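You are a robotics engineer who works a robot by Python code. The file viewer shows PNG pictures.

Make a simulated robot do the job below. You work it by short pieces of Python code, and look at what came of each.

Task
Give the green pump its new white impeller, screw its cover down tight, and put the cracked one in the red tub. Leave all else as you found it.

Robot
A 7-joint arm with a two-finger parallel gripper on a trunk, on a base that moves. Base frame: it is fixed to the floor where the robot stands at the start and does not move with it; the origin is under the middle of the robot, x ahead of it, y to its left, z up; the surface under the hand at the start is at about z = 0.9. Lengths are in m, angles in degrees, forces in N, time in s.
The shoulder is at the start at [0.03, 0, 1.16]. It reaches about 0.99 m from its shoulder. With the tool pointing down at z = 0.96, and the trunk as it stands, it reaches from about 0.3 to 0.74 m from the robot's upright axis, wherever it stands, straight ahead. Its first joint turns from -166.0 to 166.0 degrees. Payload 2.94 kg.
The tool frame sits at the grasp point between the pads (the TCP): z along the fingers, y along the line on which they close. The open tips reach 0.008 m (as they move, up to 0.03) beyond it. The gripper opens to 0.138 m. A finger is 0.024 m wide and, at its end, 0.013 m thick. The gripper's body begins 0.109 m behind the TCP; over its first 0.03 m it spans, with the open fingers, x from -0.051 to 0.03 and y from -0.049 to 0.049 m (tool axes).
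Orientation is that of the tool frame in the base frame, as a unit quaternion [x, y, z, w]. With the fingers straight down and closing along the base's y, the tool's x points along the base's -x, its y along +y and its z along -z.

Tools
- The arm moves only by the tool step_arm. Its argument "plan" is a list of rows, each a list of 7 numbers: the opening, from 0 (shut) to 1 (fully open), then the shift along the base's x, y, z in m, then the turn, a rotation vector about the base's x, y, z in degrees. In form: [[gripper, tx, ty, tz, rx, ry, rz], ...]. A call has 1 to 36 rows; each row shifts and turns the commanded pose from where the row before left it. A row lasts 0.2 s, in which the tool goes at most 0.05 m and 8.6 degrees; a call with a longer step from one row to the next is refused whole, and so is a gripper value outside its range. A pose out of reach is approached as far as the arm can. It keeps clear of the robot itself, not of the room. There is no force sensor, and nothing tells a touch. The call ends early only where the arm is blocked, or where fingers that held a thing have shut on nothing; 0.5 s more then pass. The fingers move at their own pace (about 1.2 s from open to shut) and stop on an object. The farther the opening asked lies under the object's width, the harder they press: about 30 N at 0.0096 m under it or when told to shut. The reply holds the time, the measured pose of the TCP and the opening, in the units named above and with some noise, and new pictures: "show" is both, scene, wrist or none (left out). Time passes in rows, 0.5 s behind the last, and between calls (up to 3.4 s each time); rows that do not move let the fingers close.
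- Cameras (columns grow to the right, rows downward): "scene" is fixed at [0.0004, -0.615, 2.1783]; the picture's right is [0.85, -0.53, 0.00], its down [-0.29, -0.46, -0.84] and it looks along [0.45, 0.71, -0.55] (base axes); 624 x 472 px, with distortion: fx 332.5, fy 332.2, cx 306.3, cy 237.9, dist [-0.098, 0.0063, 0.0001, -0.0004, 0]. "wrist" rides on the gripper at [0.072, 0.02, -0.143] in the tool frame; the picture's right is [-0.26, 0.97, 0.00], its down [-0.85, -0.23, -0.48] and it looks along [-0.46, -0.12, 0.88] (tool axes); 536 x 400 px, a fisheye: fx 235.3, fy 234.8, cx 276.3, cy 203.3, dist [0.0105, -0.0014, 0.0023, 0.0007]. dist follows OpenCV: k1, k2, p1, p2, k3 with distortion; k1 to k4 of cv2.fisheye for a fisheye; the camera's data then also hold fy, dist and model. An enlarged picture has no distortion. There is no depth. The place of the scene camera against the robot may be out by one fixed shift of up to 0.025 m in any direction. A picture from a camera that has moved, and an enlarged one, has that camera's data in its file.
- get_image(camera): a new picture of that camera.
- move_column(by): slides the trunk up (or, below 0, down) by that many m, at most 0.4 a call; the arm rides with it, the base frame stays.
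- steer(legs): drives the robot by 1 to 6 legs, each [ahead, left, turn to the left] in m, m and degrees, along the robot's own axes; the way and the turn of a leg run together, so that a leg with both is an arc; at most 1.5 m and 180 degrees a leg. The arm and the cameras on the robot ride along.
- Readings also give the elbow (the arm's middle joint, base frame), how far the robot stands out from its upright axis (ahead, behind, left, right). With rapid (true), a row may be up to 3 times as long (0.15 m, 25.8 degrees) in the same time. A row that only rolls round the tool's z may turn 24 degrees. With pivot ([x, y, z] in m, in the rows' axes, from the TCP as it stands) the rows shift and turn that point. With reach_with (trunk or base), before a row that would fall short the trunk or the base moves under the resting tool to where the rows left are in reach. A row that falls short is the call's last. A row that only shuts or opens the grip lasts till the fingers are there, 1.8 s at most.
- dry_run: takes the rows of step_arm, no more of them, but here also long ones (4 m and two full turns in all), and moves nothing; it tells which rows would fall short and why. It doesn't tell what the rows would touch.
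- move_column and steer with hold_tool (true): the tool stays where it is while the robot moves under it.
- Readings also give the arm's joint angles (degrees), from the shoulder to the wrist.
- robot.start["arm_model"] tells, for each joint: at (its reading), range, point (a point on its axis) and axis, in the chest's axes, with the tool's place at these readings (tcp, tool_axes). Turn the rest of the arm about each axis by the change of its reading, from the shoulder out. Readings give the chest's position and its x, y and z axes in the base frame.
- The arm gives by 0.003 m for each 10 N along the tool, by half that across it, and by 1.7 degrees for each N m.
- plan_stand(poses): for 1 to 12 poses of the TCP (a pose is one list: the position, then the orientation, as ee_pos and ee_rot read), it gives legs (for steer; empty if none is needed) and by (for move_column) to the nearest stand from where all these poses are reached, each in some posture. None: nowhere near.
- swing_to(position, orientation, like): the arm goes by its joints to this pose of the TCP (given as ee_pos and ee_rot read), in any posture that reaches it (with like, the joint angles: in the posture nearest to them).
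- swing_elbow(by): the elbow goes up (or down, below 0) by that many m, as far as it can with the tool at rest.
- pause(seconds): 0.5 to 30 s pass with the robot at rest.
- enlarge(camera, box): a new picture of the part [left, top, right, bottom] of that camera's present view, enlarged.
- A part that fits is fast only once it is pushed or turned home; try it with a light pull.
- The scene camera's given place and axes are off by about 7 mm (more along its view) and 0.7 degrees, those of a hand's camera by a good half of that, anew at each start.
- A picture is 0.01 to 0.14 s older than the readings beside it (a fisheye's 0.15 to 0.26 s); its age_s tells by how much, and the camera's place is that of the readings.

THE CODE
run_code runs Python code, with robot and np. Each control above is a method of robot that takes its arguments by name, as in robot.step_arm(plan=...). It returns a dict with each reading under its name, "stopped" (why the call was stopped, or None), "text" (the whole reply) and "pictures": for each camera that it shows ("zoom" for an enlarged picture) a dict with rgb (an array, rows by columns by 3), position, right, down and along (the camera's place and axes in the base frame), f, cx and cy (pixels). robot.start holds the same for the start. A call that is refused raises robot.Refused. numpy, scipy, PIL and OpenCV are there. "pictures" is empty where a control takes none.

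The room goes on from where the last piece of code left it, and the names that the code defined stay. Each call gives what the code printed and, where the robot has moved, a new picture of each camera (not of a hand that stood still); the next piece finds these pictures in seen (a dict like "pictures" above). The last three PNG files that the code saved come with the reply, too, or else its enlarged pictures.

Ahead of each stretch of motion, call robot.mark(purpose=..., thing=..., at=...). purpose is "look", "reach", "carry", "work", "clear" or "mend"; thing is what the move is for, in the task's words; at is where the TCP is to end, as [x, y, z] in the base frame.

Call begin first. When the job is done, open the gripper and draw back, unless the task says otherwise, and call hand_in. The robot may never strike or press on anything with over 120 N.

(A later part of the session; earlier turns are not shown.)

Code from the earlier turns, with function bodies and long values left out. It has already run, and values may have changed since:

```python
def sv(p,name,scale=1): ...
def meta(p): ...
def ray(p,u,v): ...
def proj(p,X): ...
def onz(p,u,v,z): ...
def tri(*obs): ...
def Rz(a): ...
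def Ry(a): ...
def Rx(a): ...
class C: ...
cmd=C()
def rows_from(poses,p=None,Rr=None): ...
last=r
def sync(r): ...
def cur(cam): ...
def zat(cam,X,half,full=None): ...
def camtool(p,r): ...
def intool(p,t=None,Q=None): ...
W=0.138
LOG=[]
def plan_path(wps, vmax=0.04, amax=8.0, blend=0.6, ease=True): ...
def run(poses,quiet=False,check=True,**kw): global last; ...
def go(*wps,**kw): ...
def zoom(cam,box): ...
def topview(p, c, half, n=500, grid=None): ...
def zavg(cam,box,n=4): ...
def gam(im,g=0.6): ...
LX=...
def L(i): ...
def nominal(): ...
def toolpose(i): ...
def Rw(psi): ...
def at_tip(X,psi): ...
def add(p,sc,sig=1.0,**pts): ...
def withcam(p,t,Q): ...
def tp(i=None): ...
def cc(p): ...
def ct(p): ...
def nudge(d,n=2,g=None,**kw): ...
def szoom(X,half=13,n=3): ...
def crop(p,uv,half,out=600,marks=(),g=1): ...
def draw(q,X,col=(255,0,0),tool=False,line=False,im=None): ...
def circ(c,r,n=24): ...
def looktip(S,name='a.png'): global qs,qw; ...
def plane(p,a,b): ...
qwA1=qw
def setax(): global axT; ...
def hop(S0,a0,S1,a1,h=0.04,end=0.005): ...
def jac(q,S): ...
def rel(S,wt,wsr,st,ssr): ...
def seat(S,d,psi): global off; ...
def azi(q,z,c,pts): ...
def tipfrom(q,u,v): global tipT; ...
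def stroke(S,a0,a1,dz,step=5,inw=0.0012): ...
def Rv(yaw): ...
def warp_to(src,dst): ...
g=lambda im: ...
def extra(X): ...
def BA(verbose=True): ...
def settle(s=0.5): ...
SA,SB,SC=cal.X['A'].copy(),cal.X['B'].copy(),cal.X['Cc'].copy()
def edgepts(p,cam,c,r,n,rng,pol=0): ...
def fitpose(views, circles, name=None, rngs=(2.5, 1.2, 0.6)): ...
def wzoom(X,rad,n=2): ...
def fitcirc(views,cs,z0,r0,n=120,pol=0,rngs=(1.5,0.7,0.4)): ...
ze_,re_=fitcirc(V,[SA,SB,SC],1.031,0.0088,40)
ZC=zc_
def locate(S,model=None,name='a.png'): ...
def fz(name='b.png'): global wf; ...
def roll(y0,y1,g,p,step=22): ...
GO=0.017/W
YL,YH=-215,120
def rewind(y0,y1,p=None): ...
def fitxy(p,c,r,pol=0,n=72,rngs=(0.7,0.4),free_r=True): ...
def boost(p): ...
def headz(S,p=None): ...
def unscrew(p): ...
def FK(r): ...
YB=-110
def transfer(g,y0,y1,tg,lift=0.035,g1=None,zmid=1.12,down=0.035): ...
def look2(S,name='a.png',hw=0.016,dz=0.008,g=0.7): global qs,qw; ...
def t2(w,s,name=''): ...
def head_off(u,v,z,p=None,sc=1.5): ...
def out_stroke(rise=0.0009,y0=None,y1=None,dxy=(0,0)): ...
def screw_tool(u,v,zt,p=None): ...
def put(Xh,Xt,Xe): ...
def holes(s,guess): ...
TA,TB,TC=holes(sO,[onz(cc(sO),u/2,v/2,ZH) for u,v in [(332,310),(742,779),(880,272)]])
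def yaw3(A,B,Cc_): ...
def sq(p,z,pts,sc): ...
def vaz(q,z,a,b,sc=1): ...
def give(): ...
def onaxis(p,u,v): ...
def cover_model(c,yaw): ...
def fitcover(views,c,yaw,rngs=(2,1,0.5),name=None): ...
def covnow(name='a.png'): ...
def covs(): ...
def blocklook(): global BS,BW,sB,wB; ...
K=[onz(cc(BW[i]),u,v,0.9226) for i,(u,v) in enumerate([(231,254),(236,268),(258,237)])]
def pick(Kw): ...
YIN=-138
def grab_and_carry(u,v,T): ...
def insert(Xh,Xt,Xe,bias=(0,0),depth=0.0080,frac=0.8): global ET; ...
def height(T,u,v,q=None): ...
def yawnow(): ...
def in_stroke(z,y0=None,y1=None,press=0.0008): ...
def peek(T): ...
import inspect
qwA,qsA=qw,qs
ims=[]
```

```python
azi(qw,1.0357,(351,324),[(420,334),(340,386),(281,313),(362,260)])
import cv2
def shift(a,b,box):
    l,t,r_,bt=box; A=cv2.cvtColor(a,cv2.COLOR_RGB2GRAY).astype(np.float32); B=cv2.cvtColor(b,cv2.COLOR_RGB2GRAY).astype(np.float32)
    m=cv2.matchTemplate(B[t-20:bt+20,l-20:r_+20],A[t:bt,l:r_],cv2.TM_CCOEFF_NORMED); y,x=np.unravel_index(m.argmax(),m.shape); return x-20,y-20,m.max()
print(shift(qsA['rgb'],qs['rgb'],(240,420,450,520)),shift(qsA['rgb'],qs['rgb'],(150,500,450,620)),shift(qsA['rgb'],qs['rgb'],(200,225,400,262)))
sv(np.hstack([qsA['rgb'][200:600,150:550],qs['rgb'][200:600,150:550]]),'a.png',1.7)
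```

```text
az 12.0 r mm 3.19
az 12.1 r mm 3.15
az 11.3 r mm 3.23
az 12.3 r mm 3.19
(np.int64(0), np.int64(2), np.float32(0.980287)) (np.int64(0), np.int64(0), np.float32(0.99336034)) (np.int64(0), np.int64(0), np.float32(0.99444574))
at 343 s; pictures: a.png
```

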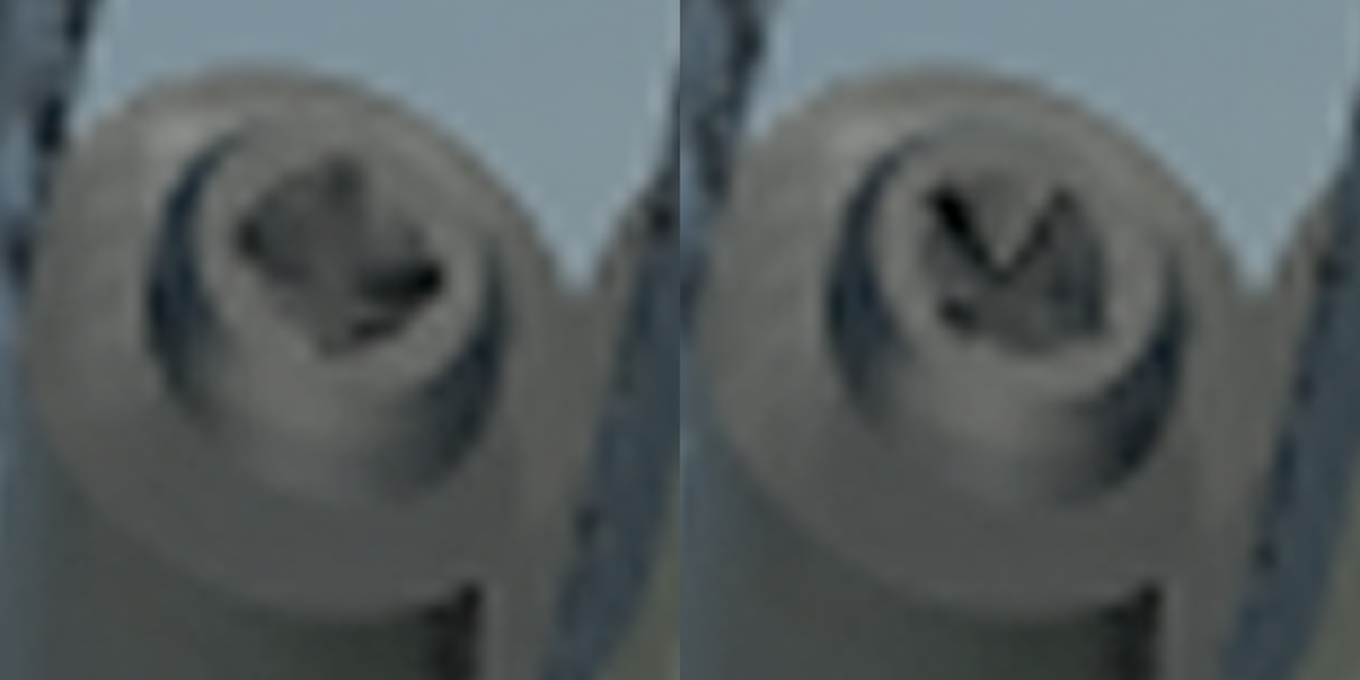

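```python
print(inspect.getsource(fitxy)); print(re_, SA,SB,SC)
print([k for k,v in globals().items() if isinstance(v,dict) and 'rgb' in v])
def circ(q,C,r,col=(255,0,0),img=None,n=72):
    img=q['rgb'].copy() if img is None else img; a=np.linspace(0,2*np.pi,n,endpoint=False)
    P=np.array(C)+r*np.c_[np.cos(a),np.sin(a),0*a]
    for u,v in proj(cc(q),P): cv2.circle(img,(int(round(u*16)),int(round(v*16))),14,col,-1,cv2.LINE_AA,4)
    return img
Xt,e=tri((cc(qw),351,324),(cc(qs),348.5,352)); print(Xt,e)
ims=[]
for q in (qw,qs):
    im=circ(q,Xt,0.0043); im=circ(q,Xt-[0,0,0.0042],0.0054,(0,255,0),im); im=circ(q,np.r_[Xt[:2],ZC],re_,(255,255,0),im); ims.append(im)
sv(np.hstack(ims),'a.png')
```

```text
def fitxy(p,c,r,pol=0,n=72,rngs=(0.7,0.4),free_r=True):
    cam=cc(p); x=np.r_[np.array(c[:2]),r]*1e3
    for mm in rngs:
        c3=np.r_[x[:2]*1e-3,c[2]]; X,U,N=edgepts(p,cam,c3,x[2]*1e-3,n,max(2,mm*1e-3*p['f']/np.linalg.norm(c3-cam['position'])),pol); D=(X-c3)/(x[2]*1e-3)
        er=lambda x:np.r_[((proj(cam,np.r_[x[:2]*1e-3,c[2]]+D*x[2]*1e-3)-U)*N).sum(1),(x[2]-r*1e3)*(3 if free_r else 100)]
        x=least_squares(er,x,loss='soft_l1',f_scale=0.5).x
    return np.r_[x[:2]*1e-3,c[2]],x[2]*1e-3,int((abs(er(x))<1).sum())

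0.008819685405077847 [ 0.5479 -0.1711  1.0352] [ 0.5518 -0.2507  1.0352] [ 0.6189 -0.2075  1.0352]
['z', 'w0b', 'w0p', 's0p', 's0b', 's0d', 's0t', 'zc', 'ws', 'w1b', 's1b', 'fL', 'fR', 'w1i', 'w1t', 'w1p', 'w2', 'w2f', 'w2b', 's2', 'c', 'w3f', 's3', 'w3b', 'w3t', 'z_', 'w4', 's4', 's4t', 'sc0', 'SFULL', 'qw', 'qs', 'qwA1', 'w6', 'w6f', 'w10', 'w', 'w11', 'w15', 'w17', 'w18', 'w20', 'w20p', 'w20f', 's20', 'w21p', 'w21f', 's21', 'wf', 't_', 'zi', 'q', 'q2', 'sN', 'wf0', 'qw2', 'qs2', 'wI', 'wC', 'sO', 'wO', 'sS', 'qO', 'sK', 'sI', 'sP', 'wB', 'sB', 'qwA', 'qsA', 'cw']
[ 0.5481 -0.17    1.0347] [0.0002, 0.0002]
at 343 s; pictures: a.png
```

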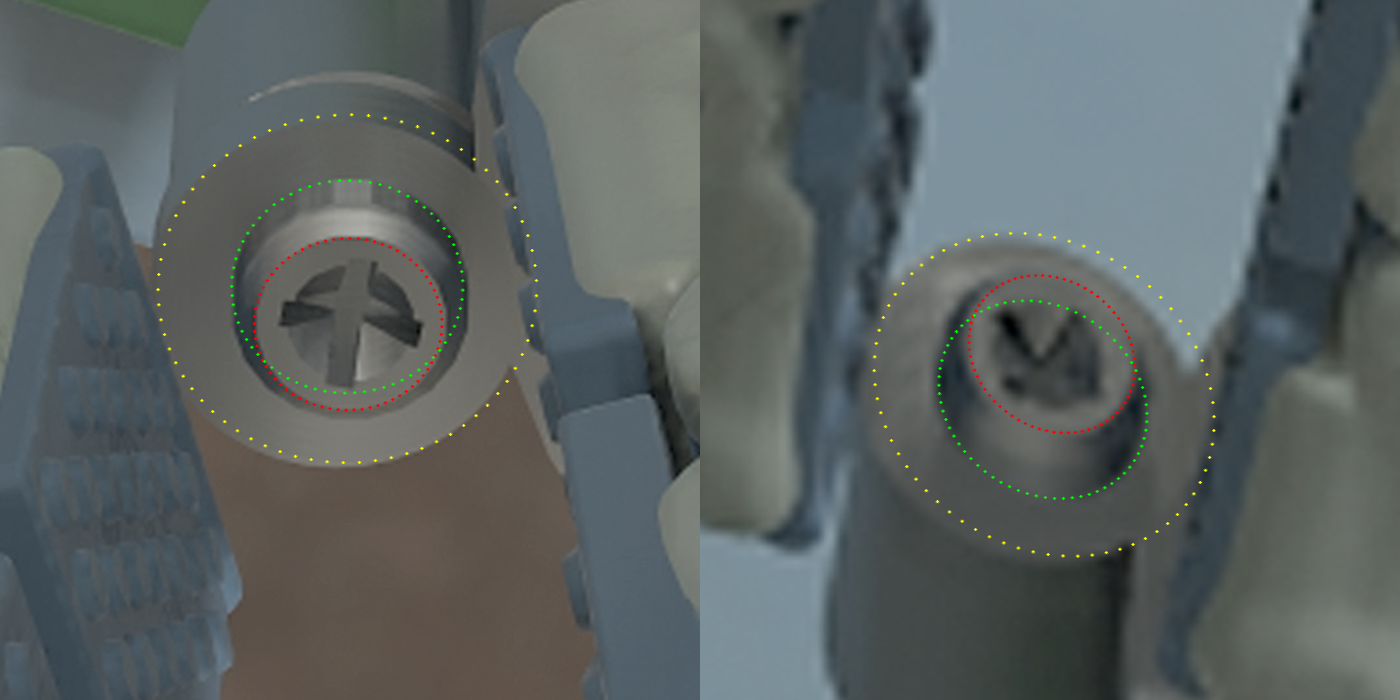

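```python
def gap(wu,wv,su,sv_,show=True):
    Xt,e=tri((cc(qw),wu,wv),(cc(qs),su,sv_))
    ob=[]
    for q in (qw,qs):
        E,r_,n_=fitxy(q,np.r_[Xt[:2],Xt[2]-0.0042],re_,0,120,rngs=(0.8,0.5,0.3),free_r=False); ob.append((cc(q),*proj(cc(q),E)[0])); print(E,r_,n_)
    Xe,e2=tri(*ob); print('head',Xt,'ear',Xe,'height mm',round(1e3*(Xt[2]-Xe[2]),2))
    ims=[]
    for q,o in zip((qw,qs),ob):
        im=circ(q,Xt,0.0043); im=circ(q,onz(o[0],o[1],o[2],Xe[2]),re_,(255,255,0),im); ims.append(im)
    if show: sv(np.hstack(ims),'a.png')
    return Xt,Xe
gap(351,324,348.5,352)
sv(qwA1['rgb'],'b.png')
```

```text
[ 0.5475 -0.1697  1.0305] 0.008861345671715348 33
[ 0.5481 -0.17    1.0305] 0.008819685405077847 1
head [ 0.5481 -0.17    1.0347] ear [ 0.5478 -0.1699  1.0309] height mm 3.84
at 343 s; pictures: a.png, b.png
```

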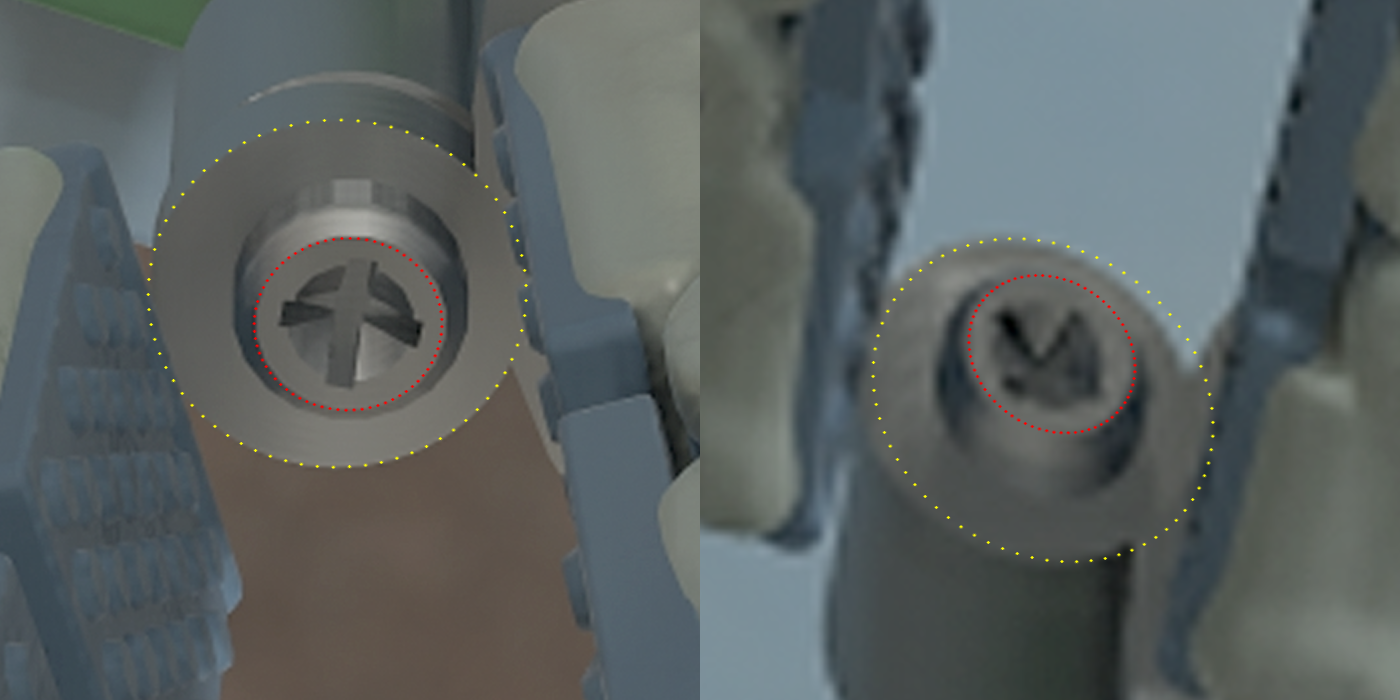

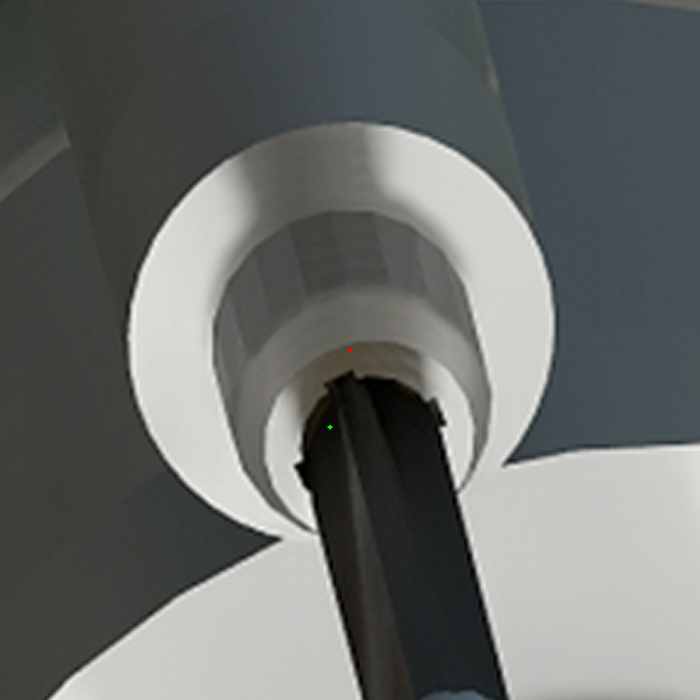

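```python
print(K)
Kw=np.array([0.6015,0.3535,0.9226]); tg=np.r_[Kw[:2],0.958]
robot.mark(purpose='reach',thing='cover screw',at=[Kw[0],Kw[1],0.947])
run(transfer(0.02/W,-143.3,YB,tg,lift=0.04)); cmd.yw=YB
pick(Kw)
```

```text
[array([0.5999, 0.3212, 0.9226]), array([0.6015, 0.3528, 0.9226]), array([0.6049, 0.3855, 0.9226])]
t=347.1 n=18 pos [0.6018 0.3542 0.9569] err mm [ 0.3  0.7 -1.1] rot err [ 0.09  0.07 -0.62] open 0.0202 J [-13.4, 32.3, 16.2, 103.0, -11.9, 46.3, 145.9] 
[  0.7159   0.2256 -10.9502]
t=347.9 n=3 pos [0.6022 0.3545 0.9457] err mm [-0.   0.8 -1.3] rot err [ 0.    0.   -0.78] open 0.0202 J [-13.7, 33.4, 15.8, 103.4, -12.2, 44.8, 146.2] 
t=348.4 pos [0.602  0.3545 0.9458] err mm [-0.2  0.8 -1.2] rot err [ 0.    0.   -0.78] open 0.0202 [-13.7, 33.4, 15.8, 103.4, -12.2, 44.8, 146.2]
at 348 s; pictures: scene, wrist, b.png
```

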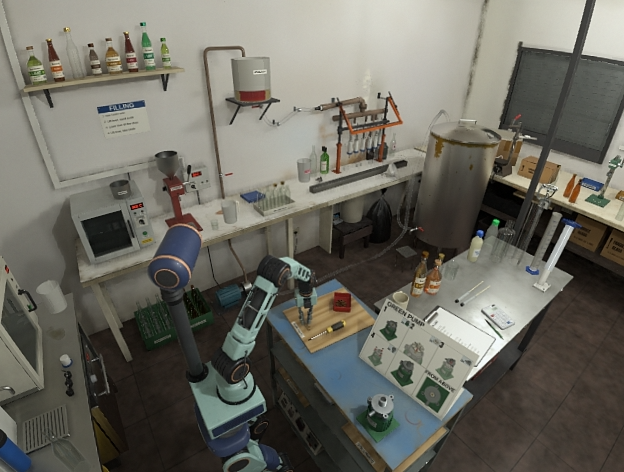

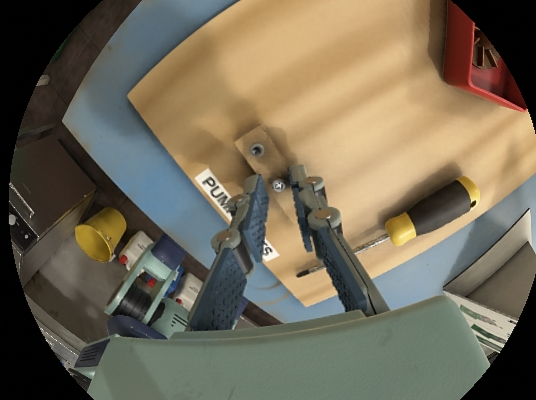

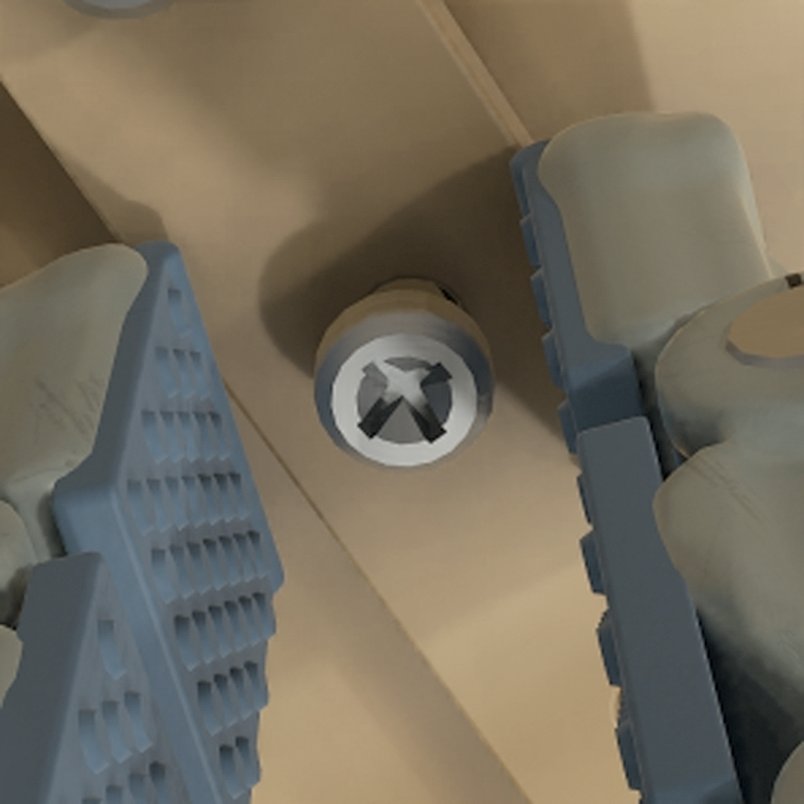

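```python
grab_and_carry(403,400,TB)
```

```text
head [0.6029 0.3545 0.923 ] from tips mm [0.9 0.5 3.4] act-cmd [-0.1  0.2 -1.5]
t=349.6 n=3 pos [0.6024 0.3558 0.9477] err mm [-0.4  1.7 -1. ] rot err [ 0.    0.   -0.78] open 0.0104 J [-13.8, 33.4, 15.8, 103.1, -12.2, 45.1, 146.2] 
t=353.8 n=19 pos [ 0.5534 -0.2479  1.0701] err mm [ 2.4  1.8 -3.6] rot err [ 0.    0.   -0.42] open 0.0104 J [40.1, 31.6, -6.7, 81.8, 3.9, 66.8, 90.8] 
t=354.3 pos [ 0.5534 -0.2477  1.0704] err mm [ 2.4  2.  -3.3] rot err [ 0.    0.   -0.42] open 0.0104 [40.1, 31.6, -6.7, 81.8, 3.9, 66.8, 90.9]
Traceback (most recent call last):
  File "code110", line 1, in <module>
    grab_and_carry(403,400,TB)
    ~~~~~~~~~~~~~~^^^^^^^^^^^^
  File "code94", line 8, in grab_and_carry
    run(transfer(0,YB,YIN,tg,lift=0.03,down=0.038)); settle(); look2(np.r_[T[:2],ZC],dz=0.008)
                                                               ~~~~~^^^^^^^^^^^^^^^^^^^^^^^^^^
  File "code53", line 5, in look2
    w=wzoom(M,hw*1.25,3); s=szoom(M,14,5)
  File "code41", line 44, in wzoom
    f=cur('wrist'); f['log']=len(LOG)-1; uv=proj(cc(f),circ(X,rad)); lo=uv.min(0); hi=uv.max(0)
                                                       ~~~~^^^^^^^
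TypeError: circ() missing 1 required positional argument: 'r'
at 354 s; pictures: scene, wrist
```

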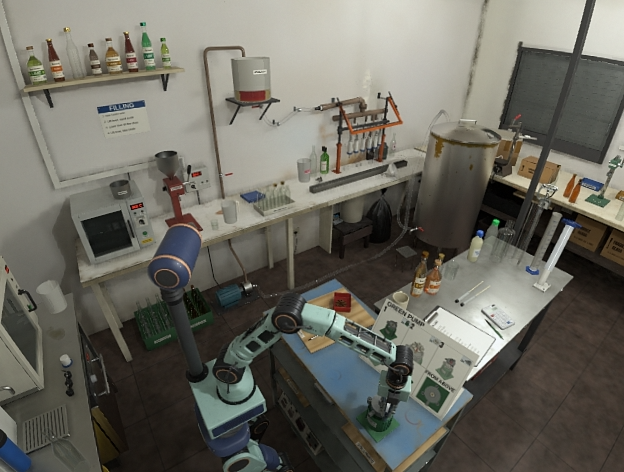

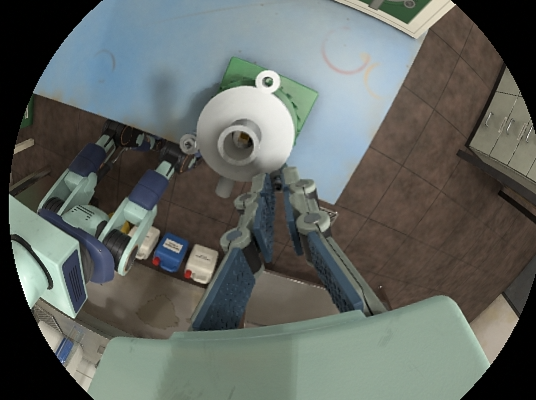

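```python
import linecache
dcirc=circ
src=None
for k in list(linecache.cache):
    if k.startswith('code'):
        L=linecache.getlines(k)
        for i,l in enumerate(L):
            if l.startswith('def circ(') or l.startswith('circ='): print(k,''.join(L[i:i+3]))
```

```text
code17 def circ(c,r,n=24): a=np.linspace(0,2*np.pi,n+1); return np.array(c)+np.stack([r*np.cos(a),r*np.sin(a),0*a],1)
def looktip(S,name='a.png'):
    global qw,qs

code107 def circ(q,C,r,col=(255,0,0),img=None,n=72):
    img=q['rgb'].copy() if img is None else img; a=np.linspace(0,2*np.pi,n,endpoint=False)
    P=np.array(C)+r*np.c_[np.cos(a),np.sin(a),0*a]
at 354 s; pictures: none, as the robot has not moved
```

```python
def circ(c,r,n=24): a=np.linspace(0,2*np.pi,n+1); return np.array(c)+np.stack([r*np.cos(a),r*np.sin(a),0*a],1)
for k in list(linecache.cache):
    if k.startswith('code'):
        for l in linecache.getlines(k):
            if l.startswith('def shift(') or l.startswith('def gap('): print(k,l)
cmd.yw=YIN
look2(np.r_[TB[:2],ZC],dz=0.008)
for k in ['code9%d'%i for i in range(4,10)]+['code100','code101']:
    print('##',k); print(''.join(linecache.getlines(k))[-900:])
```

```text
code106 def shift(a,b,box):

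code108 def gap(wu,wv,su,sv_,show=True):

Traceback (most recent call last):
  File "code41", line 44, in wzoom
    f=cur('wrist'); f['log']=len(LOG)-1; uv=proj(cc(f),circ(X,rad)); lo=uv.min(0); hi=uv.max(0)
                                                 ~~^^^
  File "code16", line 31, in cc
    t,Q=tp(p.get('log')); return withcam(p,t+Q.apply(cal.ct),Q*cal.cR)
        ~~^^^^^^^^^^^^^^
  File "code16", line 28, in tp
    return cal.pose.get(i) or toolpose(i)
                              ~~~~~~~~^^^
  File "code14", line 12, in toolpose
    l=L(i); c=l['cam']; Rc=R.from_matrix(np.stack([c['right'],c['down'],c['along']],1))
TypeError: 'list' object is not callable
at 354 s; pictures: none, as the robot has not moved
```

```python
def L(i): return LX[i] if isinstance(i,str) else LOG[i]
look2(np.r_[TB[:2],ZC],dz=0.008)
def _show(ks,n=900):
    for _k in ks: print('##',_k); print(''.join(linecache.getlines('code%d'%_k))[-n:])
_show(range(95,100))
```

```text
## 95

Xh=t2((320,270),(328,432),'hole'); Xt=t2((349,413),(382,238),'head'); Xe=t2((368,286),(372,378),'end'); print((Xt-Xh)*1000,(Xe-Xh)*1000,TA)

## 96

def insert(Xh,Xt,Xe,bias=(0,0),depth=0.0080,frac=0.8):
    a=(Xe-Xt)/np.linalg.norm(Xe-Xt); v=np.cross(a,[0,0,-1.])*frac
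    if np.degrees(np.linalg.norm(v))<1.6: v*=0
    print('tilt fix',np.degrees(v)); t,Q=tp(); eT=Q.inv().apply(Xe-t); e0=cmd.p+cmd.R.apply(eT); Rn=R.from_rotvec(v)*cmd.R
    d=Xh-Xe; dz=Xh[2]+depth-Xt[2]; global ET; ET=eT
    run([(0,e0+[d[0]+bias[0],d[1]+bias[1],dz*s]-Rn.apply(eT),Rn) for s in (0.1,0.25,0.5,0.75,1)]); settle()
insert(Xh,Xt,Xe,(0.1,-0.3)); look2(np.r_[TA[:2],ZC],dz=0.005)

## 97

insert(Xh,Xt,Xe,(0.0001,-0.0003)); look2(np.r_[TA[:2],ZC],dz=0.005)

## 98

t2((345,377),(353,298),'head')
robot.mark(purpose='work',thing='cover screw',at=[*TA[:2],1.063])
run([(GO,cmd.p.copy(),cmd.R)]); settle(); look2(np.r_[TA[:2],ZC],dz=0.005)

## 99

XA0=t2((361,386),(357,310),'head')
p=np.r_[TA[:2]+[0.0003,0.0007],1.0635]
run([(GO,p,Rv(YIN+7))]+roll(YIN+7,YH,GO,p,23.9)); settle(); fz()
at 354 s; pictures: a.png
```

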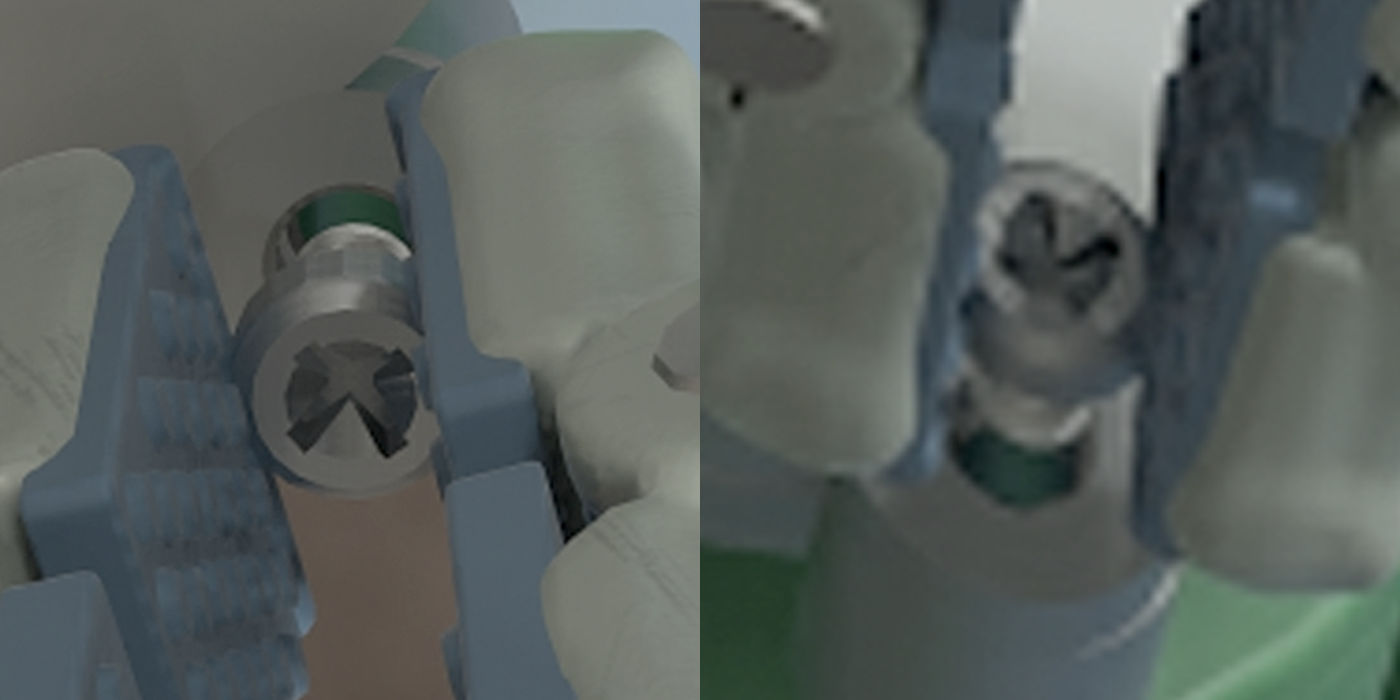

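```python
Xh=t2((346,262),(317,440),'hole'); Xt=t2((352,397),(357,250),'head'); Xe=t2((355,282),(337,397),'end'); print((Xt-Xh)*1000,(Xe-Xh)*1000,TB)
sv(np.hstack([dcirc(q_,Xh,0.0040,(255,255,0),dcirc(q_,Xe,0.0029,(0,255,0),dcirc(q_,Xt,0.0043)),36) for q_ in (qw,qs)]),'a.png')
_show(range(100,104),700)
```

```text
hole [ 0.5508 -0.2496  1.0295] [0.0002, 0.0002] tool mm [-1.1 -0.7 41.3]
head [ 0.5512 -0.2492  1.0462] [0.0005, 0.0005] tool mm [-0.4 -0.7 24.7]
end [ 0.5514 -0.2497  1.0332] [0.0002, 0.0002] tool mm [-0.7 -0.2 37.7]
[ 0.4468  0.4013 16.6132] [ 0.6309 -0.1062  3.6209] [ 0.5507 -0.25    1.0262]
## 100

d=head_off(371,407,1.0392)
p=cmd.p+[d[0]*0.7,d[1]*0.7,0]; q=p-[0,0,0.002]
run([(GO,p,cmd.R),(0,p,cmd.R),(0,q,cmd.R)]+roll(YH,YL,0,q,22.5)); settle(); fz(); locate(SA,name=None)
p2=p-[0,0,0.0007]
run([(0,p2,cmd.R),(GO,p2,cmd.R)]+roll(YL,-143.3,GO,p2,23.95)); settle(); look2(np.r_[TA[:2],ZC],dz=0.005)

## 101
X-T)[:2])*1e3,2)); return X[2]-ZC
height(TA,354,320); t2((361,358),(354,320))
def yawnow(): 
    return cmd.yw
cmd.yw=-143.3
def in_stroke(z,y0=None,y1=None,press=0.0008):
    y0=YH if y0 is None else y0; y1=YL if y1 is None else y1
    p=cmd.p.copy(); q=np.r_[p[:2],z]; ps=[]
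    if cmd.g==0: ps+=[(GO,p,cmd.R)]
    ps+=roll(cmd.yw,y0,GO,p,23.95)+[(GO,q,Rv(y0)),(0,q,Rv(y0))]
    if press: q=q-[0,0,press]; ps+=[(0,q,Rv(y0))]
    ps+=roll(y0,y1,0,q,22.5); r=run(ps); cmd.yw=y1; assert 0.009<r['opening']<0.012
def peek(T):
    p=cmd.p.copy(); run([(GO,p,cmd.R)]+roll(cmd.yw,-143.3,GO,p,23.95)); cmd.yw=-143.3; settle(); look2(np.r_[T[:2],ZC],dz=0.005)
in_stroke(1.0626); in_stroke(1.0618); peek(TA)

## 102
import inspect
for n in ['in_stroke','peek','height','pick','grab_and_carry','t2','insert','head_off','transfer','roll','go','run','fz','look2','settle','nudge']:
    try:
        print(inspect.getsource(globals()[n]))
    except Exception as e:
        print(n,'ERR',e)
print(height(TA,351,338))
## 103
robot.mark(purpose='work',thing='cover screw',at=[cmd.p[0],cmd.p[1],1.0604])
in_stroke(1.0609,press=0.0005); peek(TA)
at 354 s; pictures: a.png
```

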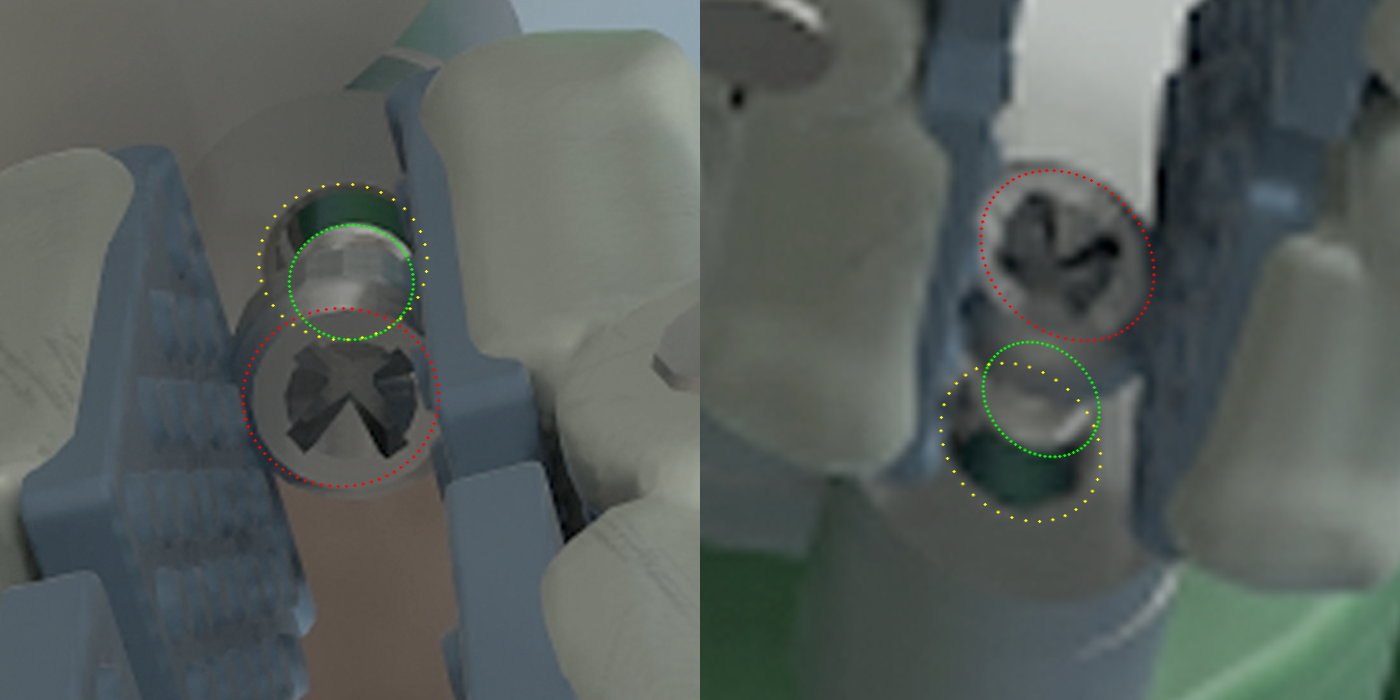

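```python
insert(Xh,Xt,Xe,(0.0,0.0),depth=0.0082); look2(np.r_[TB[:2],ZC],dz=0.005)
```

```text
tilt fix [1.7888 0.6489 0.    ]
t=356.2 n=5 pos [ 0.5508 -0.2502  1.0635] err mm [ 0.1  0.5 -1.8] rot err [-0.15 -0.13 -0.42] open 0.0104 J [41.0, 33.3, -6.5, 80.1, 4.7, 68.5, 89.9] 
t=356.7 pos [ 0.5508 -0.2502  1.0635] err mm [ 0.1  0.5 -1.8] rot err [-0.04 -0.09 -0.27] open 0.0104 [41.1, 33.3, -6.5, 80.0, 4.8, 68.5, 89.8]
at 357 s; pictures: scene, wrist, a.png
```

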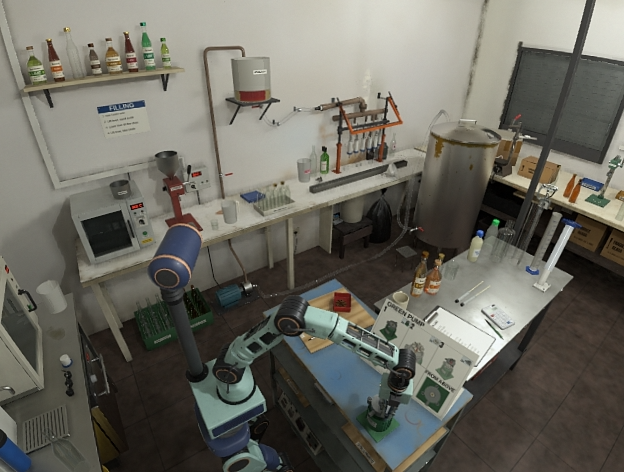

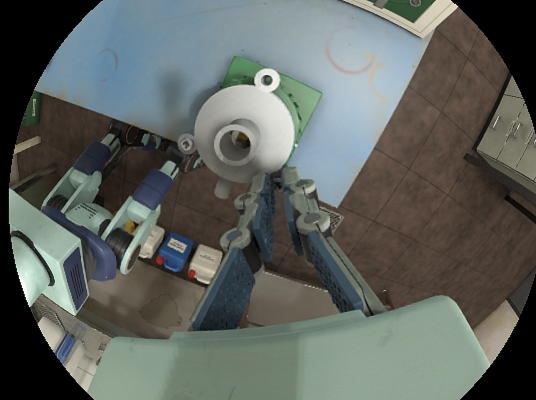

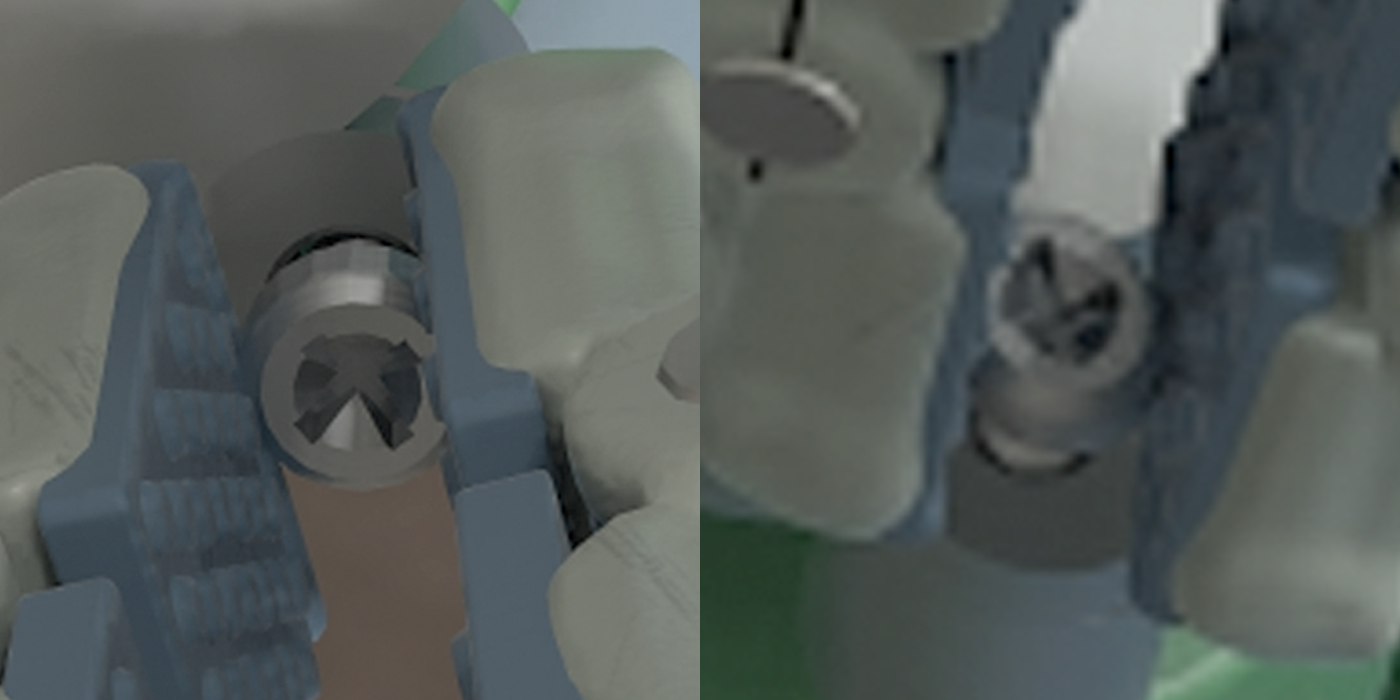

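```python
t2((358,393),(360,298),'head'); height(TB,360,298)
robot.mark(purpose='work',thing='cover screw',at=[*TB[:2],1.061])
p=np.r_[TB[:2]+[0.0003,0.0007],1.0642]
run([(GO,cmd.p.copy(),cmd.R),(GO,p,Rv(YIN+7))]+roll(YIN+7,YH,GO,p,23.9)); cmd.yw=YH; settle(); fz(); look2(np.r_[TB[:2],ZC],dz=0.005)
```

```text
head [ 0.5507 -0.2501  1.0408] [0.0003, 0.0003] tool mm [ 0.8 -0.4 23.6]
head top above cover 9.78 side 0.17
t=360.1 n=13 pos [ 0.5513 -0.2504  1.0629] err mm [ 0.3 -1.1 -1.3] rot err [-0.1   0.06 -0.16] open 0.0172 J [75.9, 40.6, 49.3, 82.4, -31.6, 71.4, -143.3] 
t=360.6 pos [ 0.5513 -0.2504  1.0626] err mm [ 0.3 -1.1 -1.6] rot err [-0.1   0.06 -0.16] open 0.0172 [75.9, 40.6, 49.3, 82.4, -31.6, 71.3, -143.2]
at 361 s; pictures: scene, wrist, b.png, a.png
```

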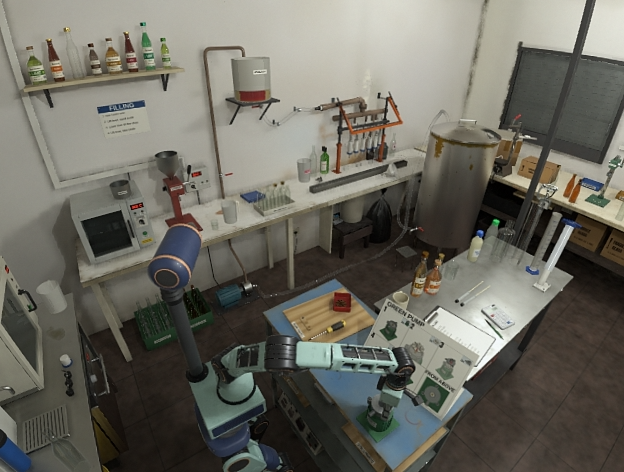

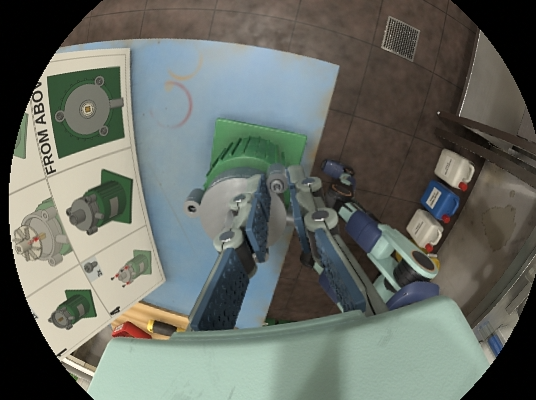

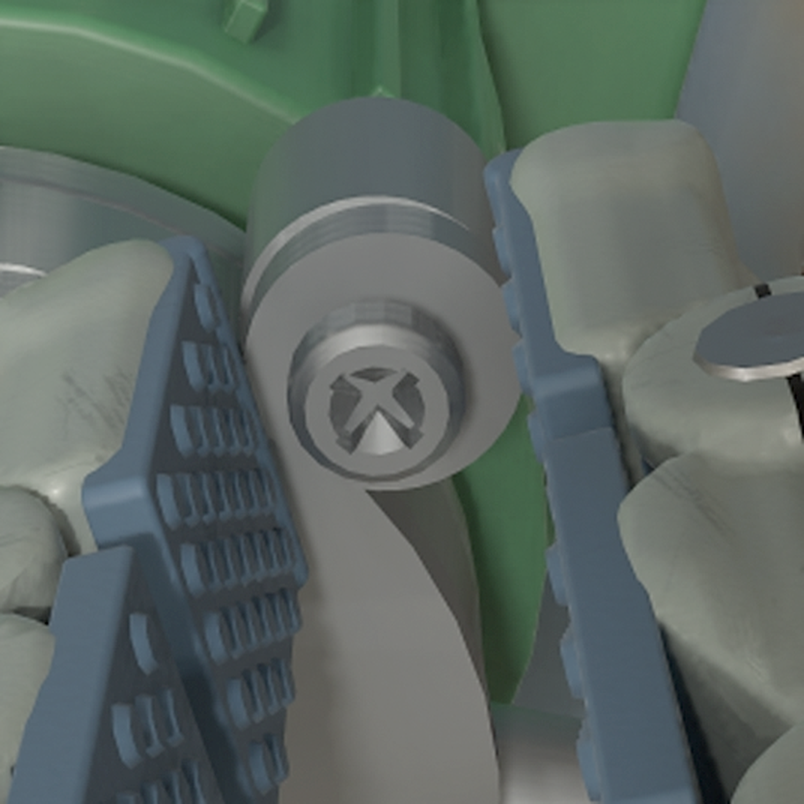

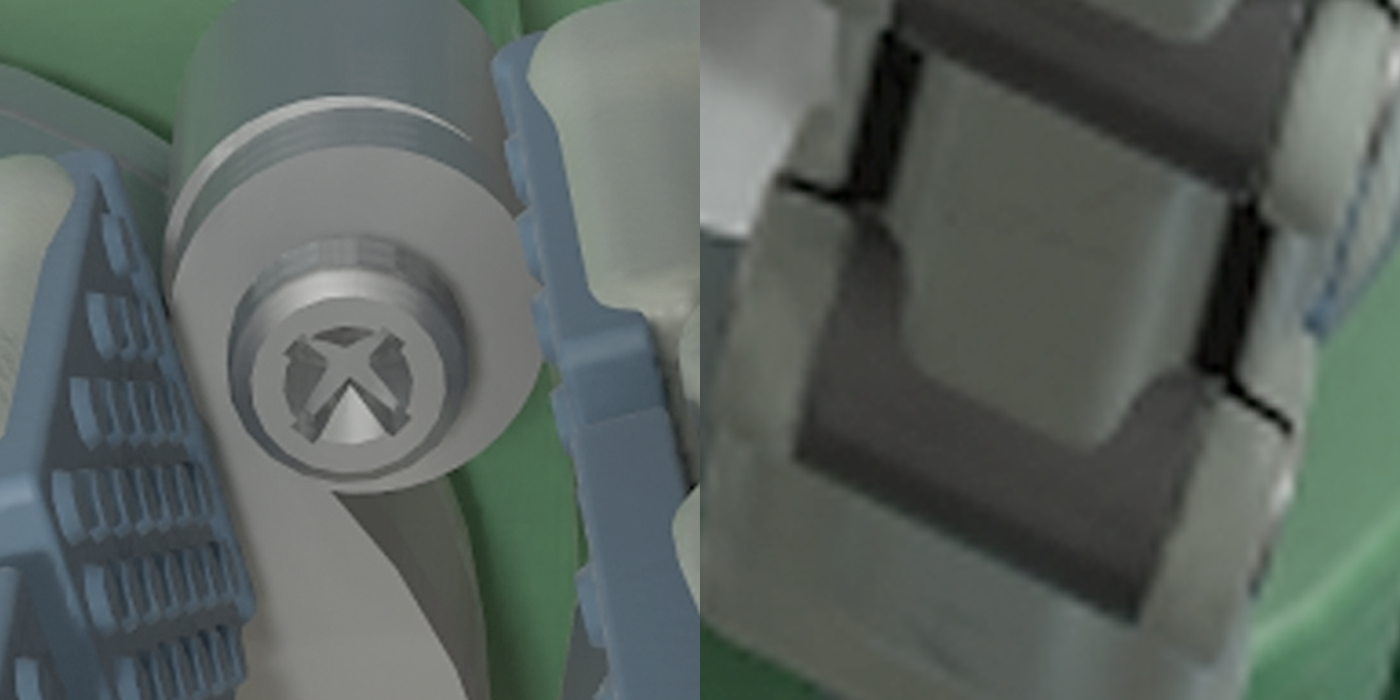

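```python
d=head_off(378,409,1.0392); azi(qw,1.0392,(349,384),[(383,336),(401,423),(305,435),(293,346)])
p=cmd.p+[d[0]*0.7,d[1]*0.7,0]; q=p-[0,0,0.002]
run([(GO,p,cmd.R),(0,p,cmd.R),(0,q,cmd.R)]+roll(YH,YL,0,q,22.5)); cmd.yw=YL; assert 0.009<last['opening']<0.012
p2=p-[0,0,0.001]
run([(0,p2,cmd.R),(GO,p2,cmd.R)]+roll(YL,-143.3,GO,p2,23.95)); cmd.yw=-143.3; settle(); look2(np.r_[TB[:2],ZC],dz=0.005)
```

```text
head [ 0.5506 -0.2498  1.0392] from tips mm [0.9 0.8 1.6] act-cmd [-1.2 -1.2 -0.6]
az 71.9 r mm 2.8
az 65.2 r mm 3.04
az 66.5 r mm 3.22
az 68.0 r mm 3.12
t=364.8 n=18 pos [ 0.5512 -0.2484  1.0614] err mm [-0.4  0.3 -0.8] rot err [-0.1  -0.33 -0.38] open 0.0102 J [29.4, 33.4, -22.8, 82.9, 13.6, 66.2, 161.1] 
t=367.1 n=5 pos [ 0.5517 -0.2481  1.0614] err mm [ 0.1  0.6 -1.8] rot err [-0.04  0.11 -0.59] open 0.0174 J [39.7, 32.1, -7.3, 82.4, 4.1, 65.8, 95.9] 
t=367.6 pos [ 0.5516 -0.2482  1.0615] err mm [ 0.   0.5 -1.7] rot err [-0.04  0.11 -0.59] open 0.0174 [39.7, 32.1, -7.3, 82.4, 4.1, 65.8, 95.9]
at 368 s; pictures: scene, wrist, a.png
```

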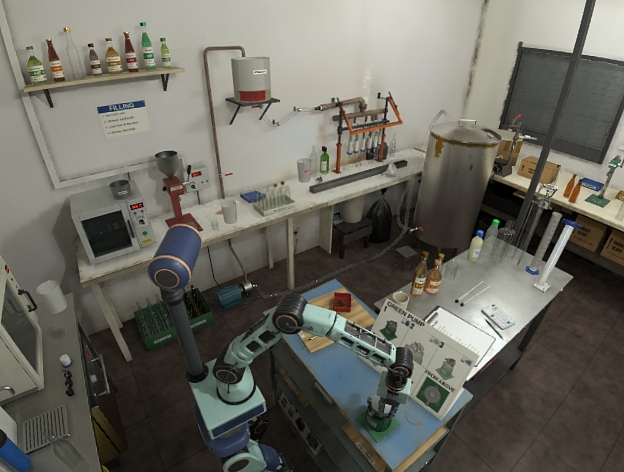

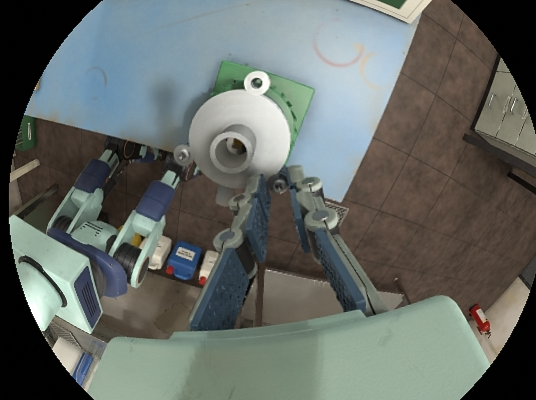

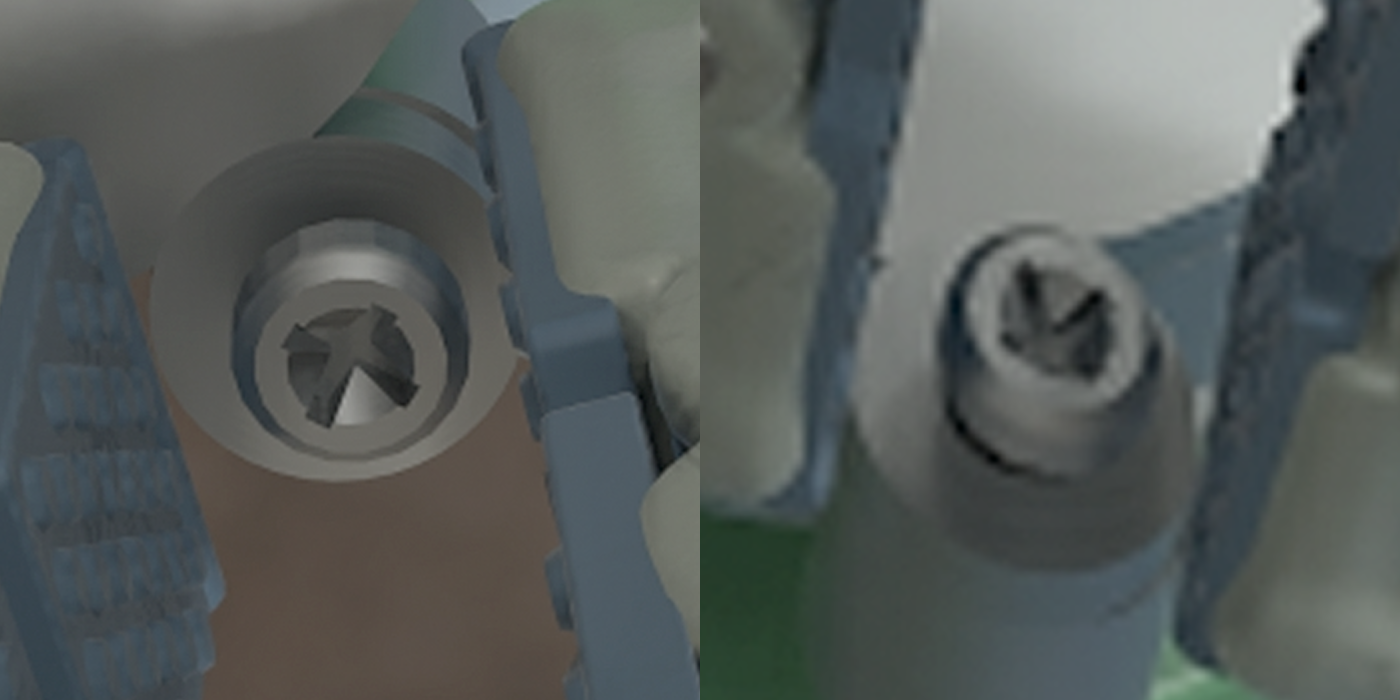

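```python
height(TB,357,319); azi(qw,1.0385,(350,367),[(383,310),(412,396),(319,423),(290,337)])
cmd_xy=cmd.p[:2]+[-0.0002,-0.0003]
def in_stroke2(z,xy,y0=None,y1=None,press=0.0008):
    y0=YH if y0 is None else y0; y1=YL if y1 is None else y1
    p=np.r_[xy,cmd.p[2]]; q=np.r_[xy,z]; ps=[]
    if cmd.g==0: ps+=[(GO,cmd.p.copy(),cmd.R)]
    if np.linalg.norm(p-cmd.p)>1e-6: ps+=[(GO,p,Rv(cmd.yw+7))]+roll(cmd.yw+7,y0,GO,p,23.95)
    else: ps+=roll(cmd.yw,y0,GO,p,23.95)
    ps+=[(GO,q,Rv(y0)),(0,q,Rv(y0))]
    if press: q=q-[0,0,press]; ps+=[(0,q,Rv(y0))]
    ps+=roll(y0,y1,0,q,22.5); r=run(ps); cmd.yw=y1; assert 0.009<r['opening']<0.012
in_stroke2(1.0632,cmd_xy); in_stroke(1.0624); in_stroke(1.0616,press=0.0005); peek(TB)
```

```text
head top above cover 7.89 side 0.05
az 83.6 r mm 3.16
az 84.0 r mm 3.16
az 84.7 r mm 3.12
az 82.4 r mm 3.08
t=374.8 n=30 pos [ 0.551  -0.2484  1.0611] err mm [-0.4  0.6 -1.3] rot err [ 0.22 -0.07 -0.64] open 0.0108 J [29.9, 33.7, -22.3, 82.4, 13.5, 66.7, 161.3] 
t=382.7 n=33 pos [ 0.5517 -0.2494  1.0602] err mm [ 0.3 -0.4 -1.4] rot err [-0.32 -0.26 -0.38] open 0.0108 J [30.3, 33.3, -21.4, 83.0, 12.8, 65.8, 161.5] 
t=390.6 n=33 pos [ 0.5517 -0.2495  1.0602] err mm [ 0.3 -0.5 -0.9] rot err [-0.11  0.03 -0.38] open 0.0108 J [29.5, 33.8, -22.7, 82.6, 13.6, 66.3, 161.0] 
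t=392.1 n=4 pos [ 0.5515 -0.249   1.0602] err mm [ 0.1  0.  -0.9] rot err [ 0.07  0.14 -0.23] open 0.0173 J [40.0, 32.4, -6.8, 82.2, 4.1, 65.8, 95.9] 
t=392.6 pos [ 0.5514 -0.249   1.0602] err mm [ 0.   0.  -0.9] rot err [ 0.25 -0.04 -0.34] open 0.0173 [40.1, 32.4, -6.8, 82.3, 4.2, 65.8, 95.8]
at 393 s; pictures: scene, wrist, a.png
```

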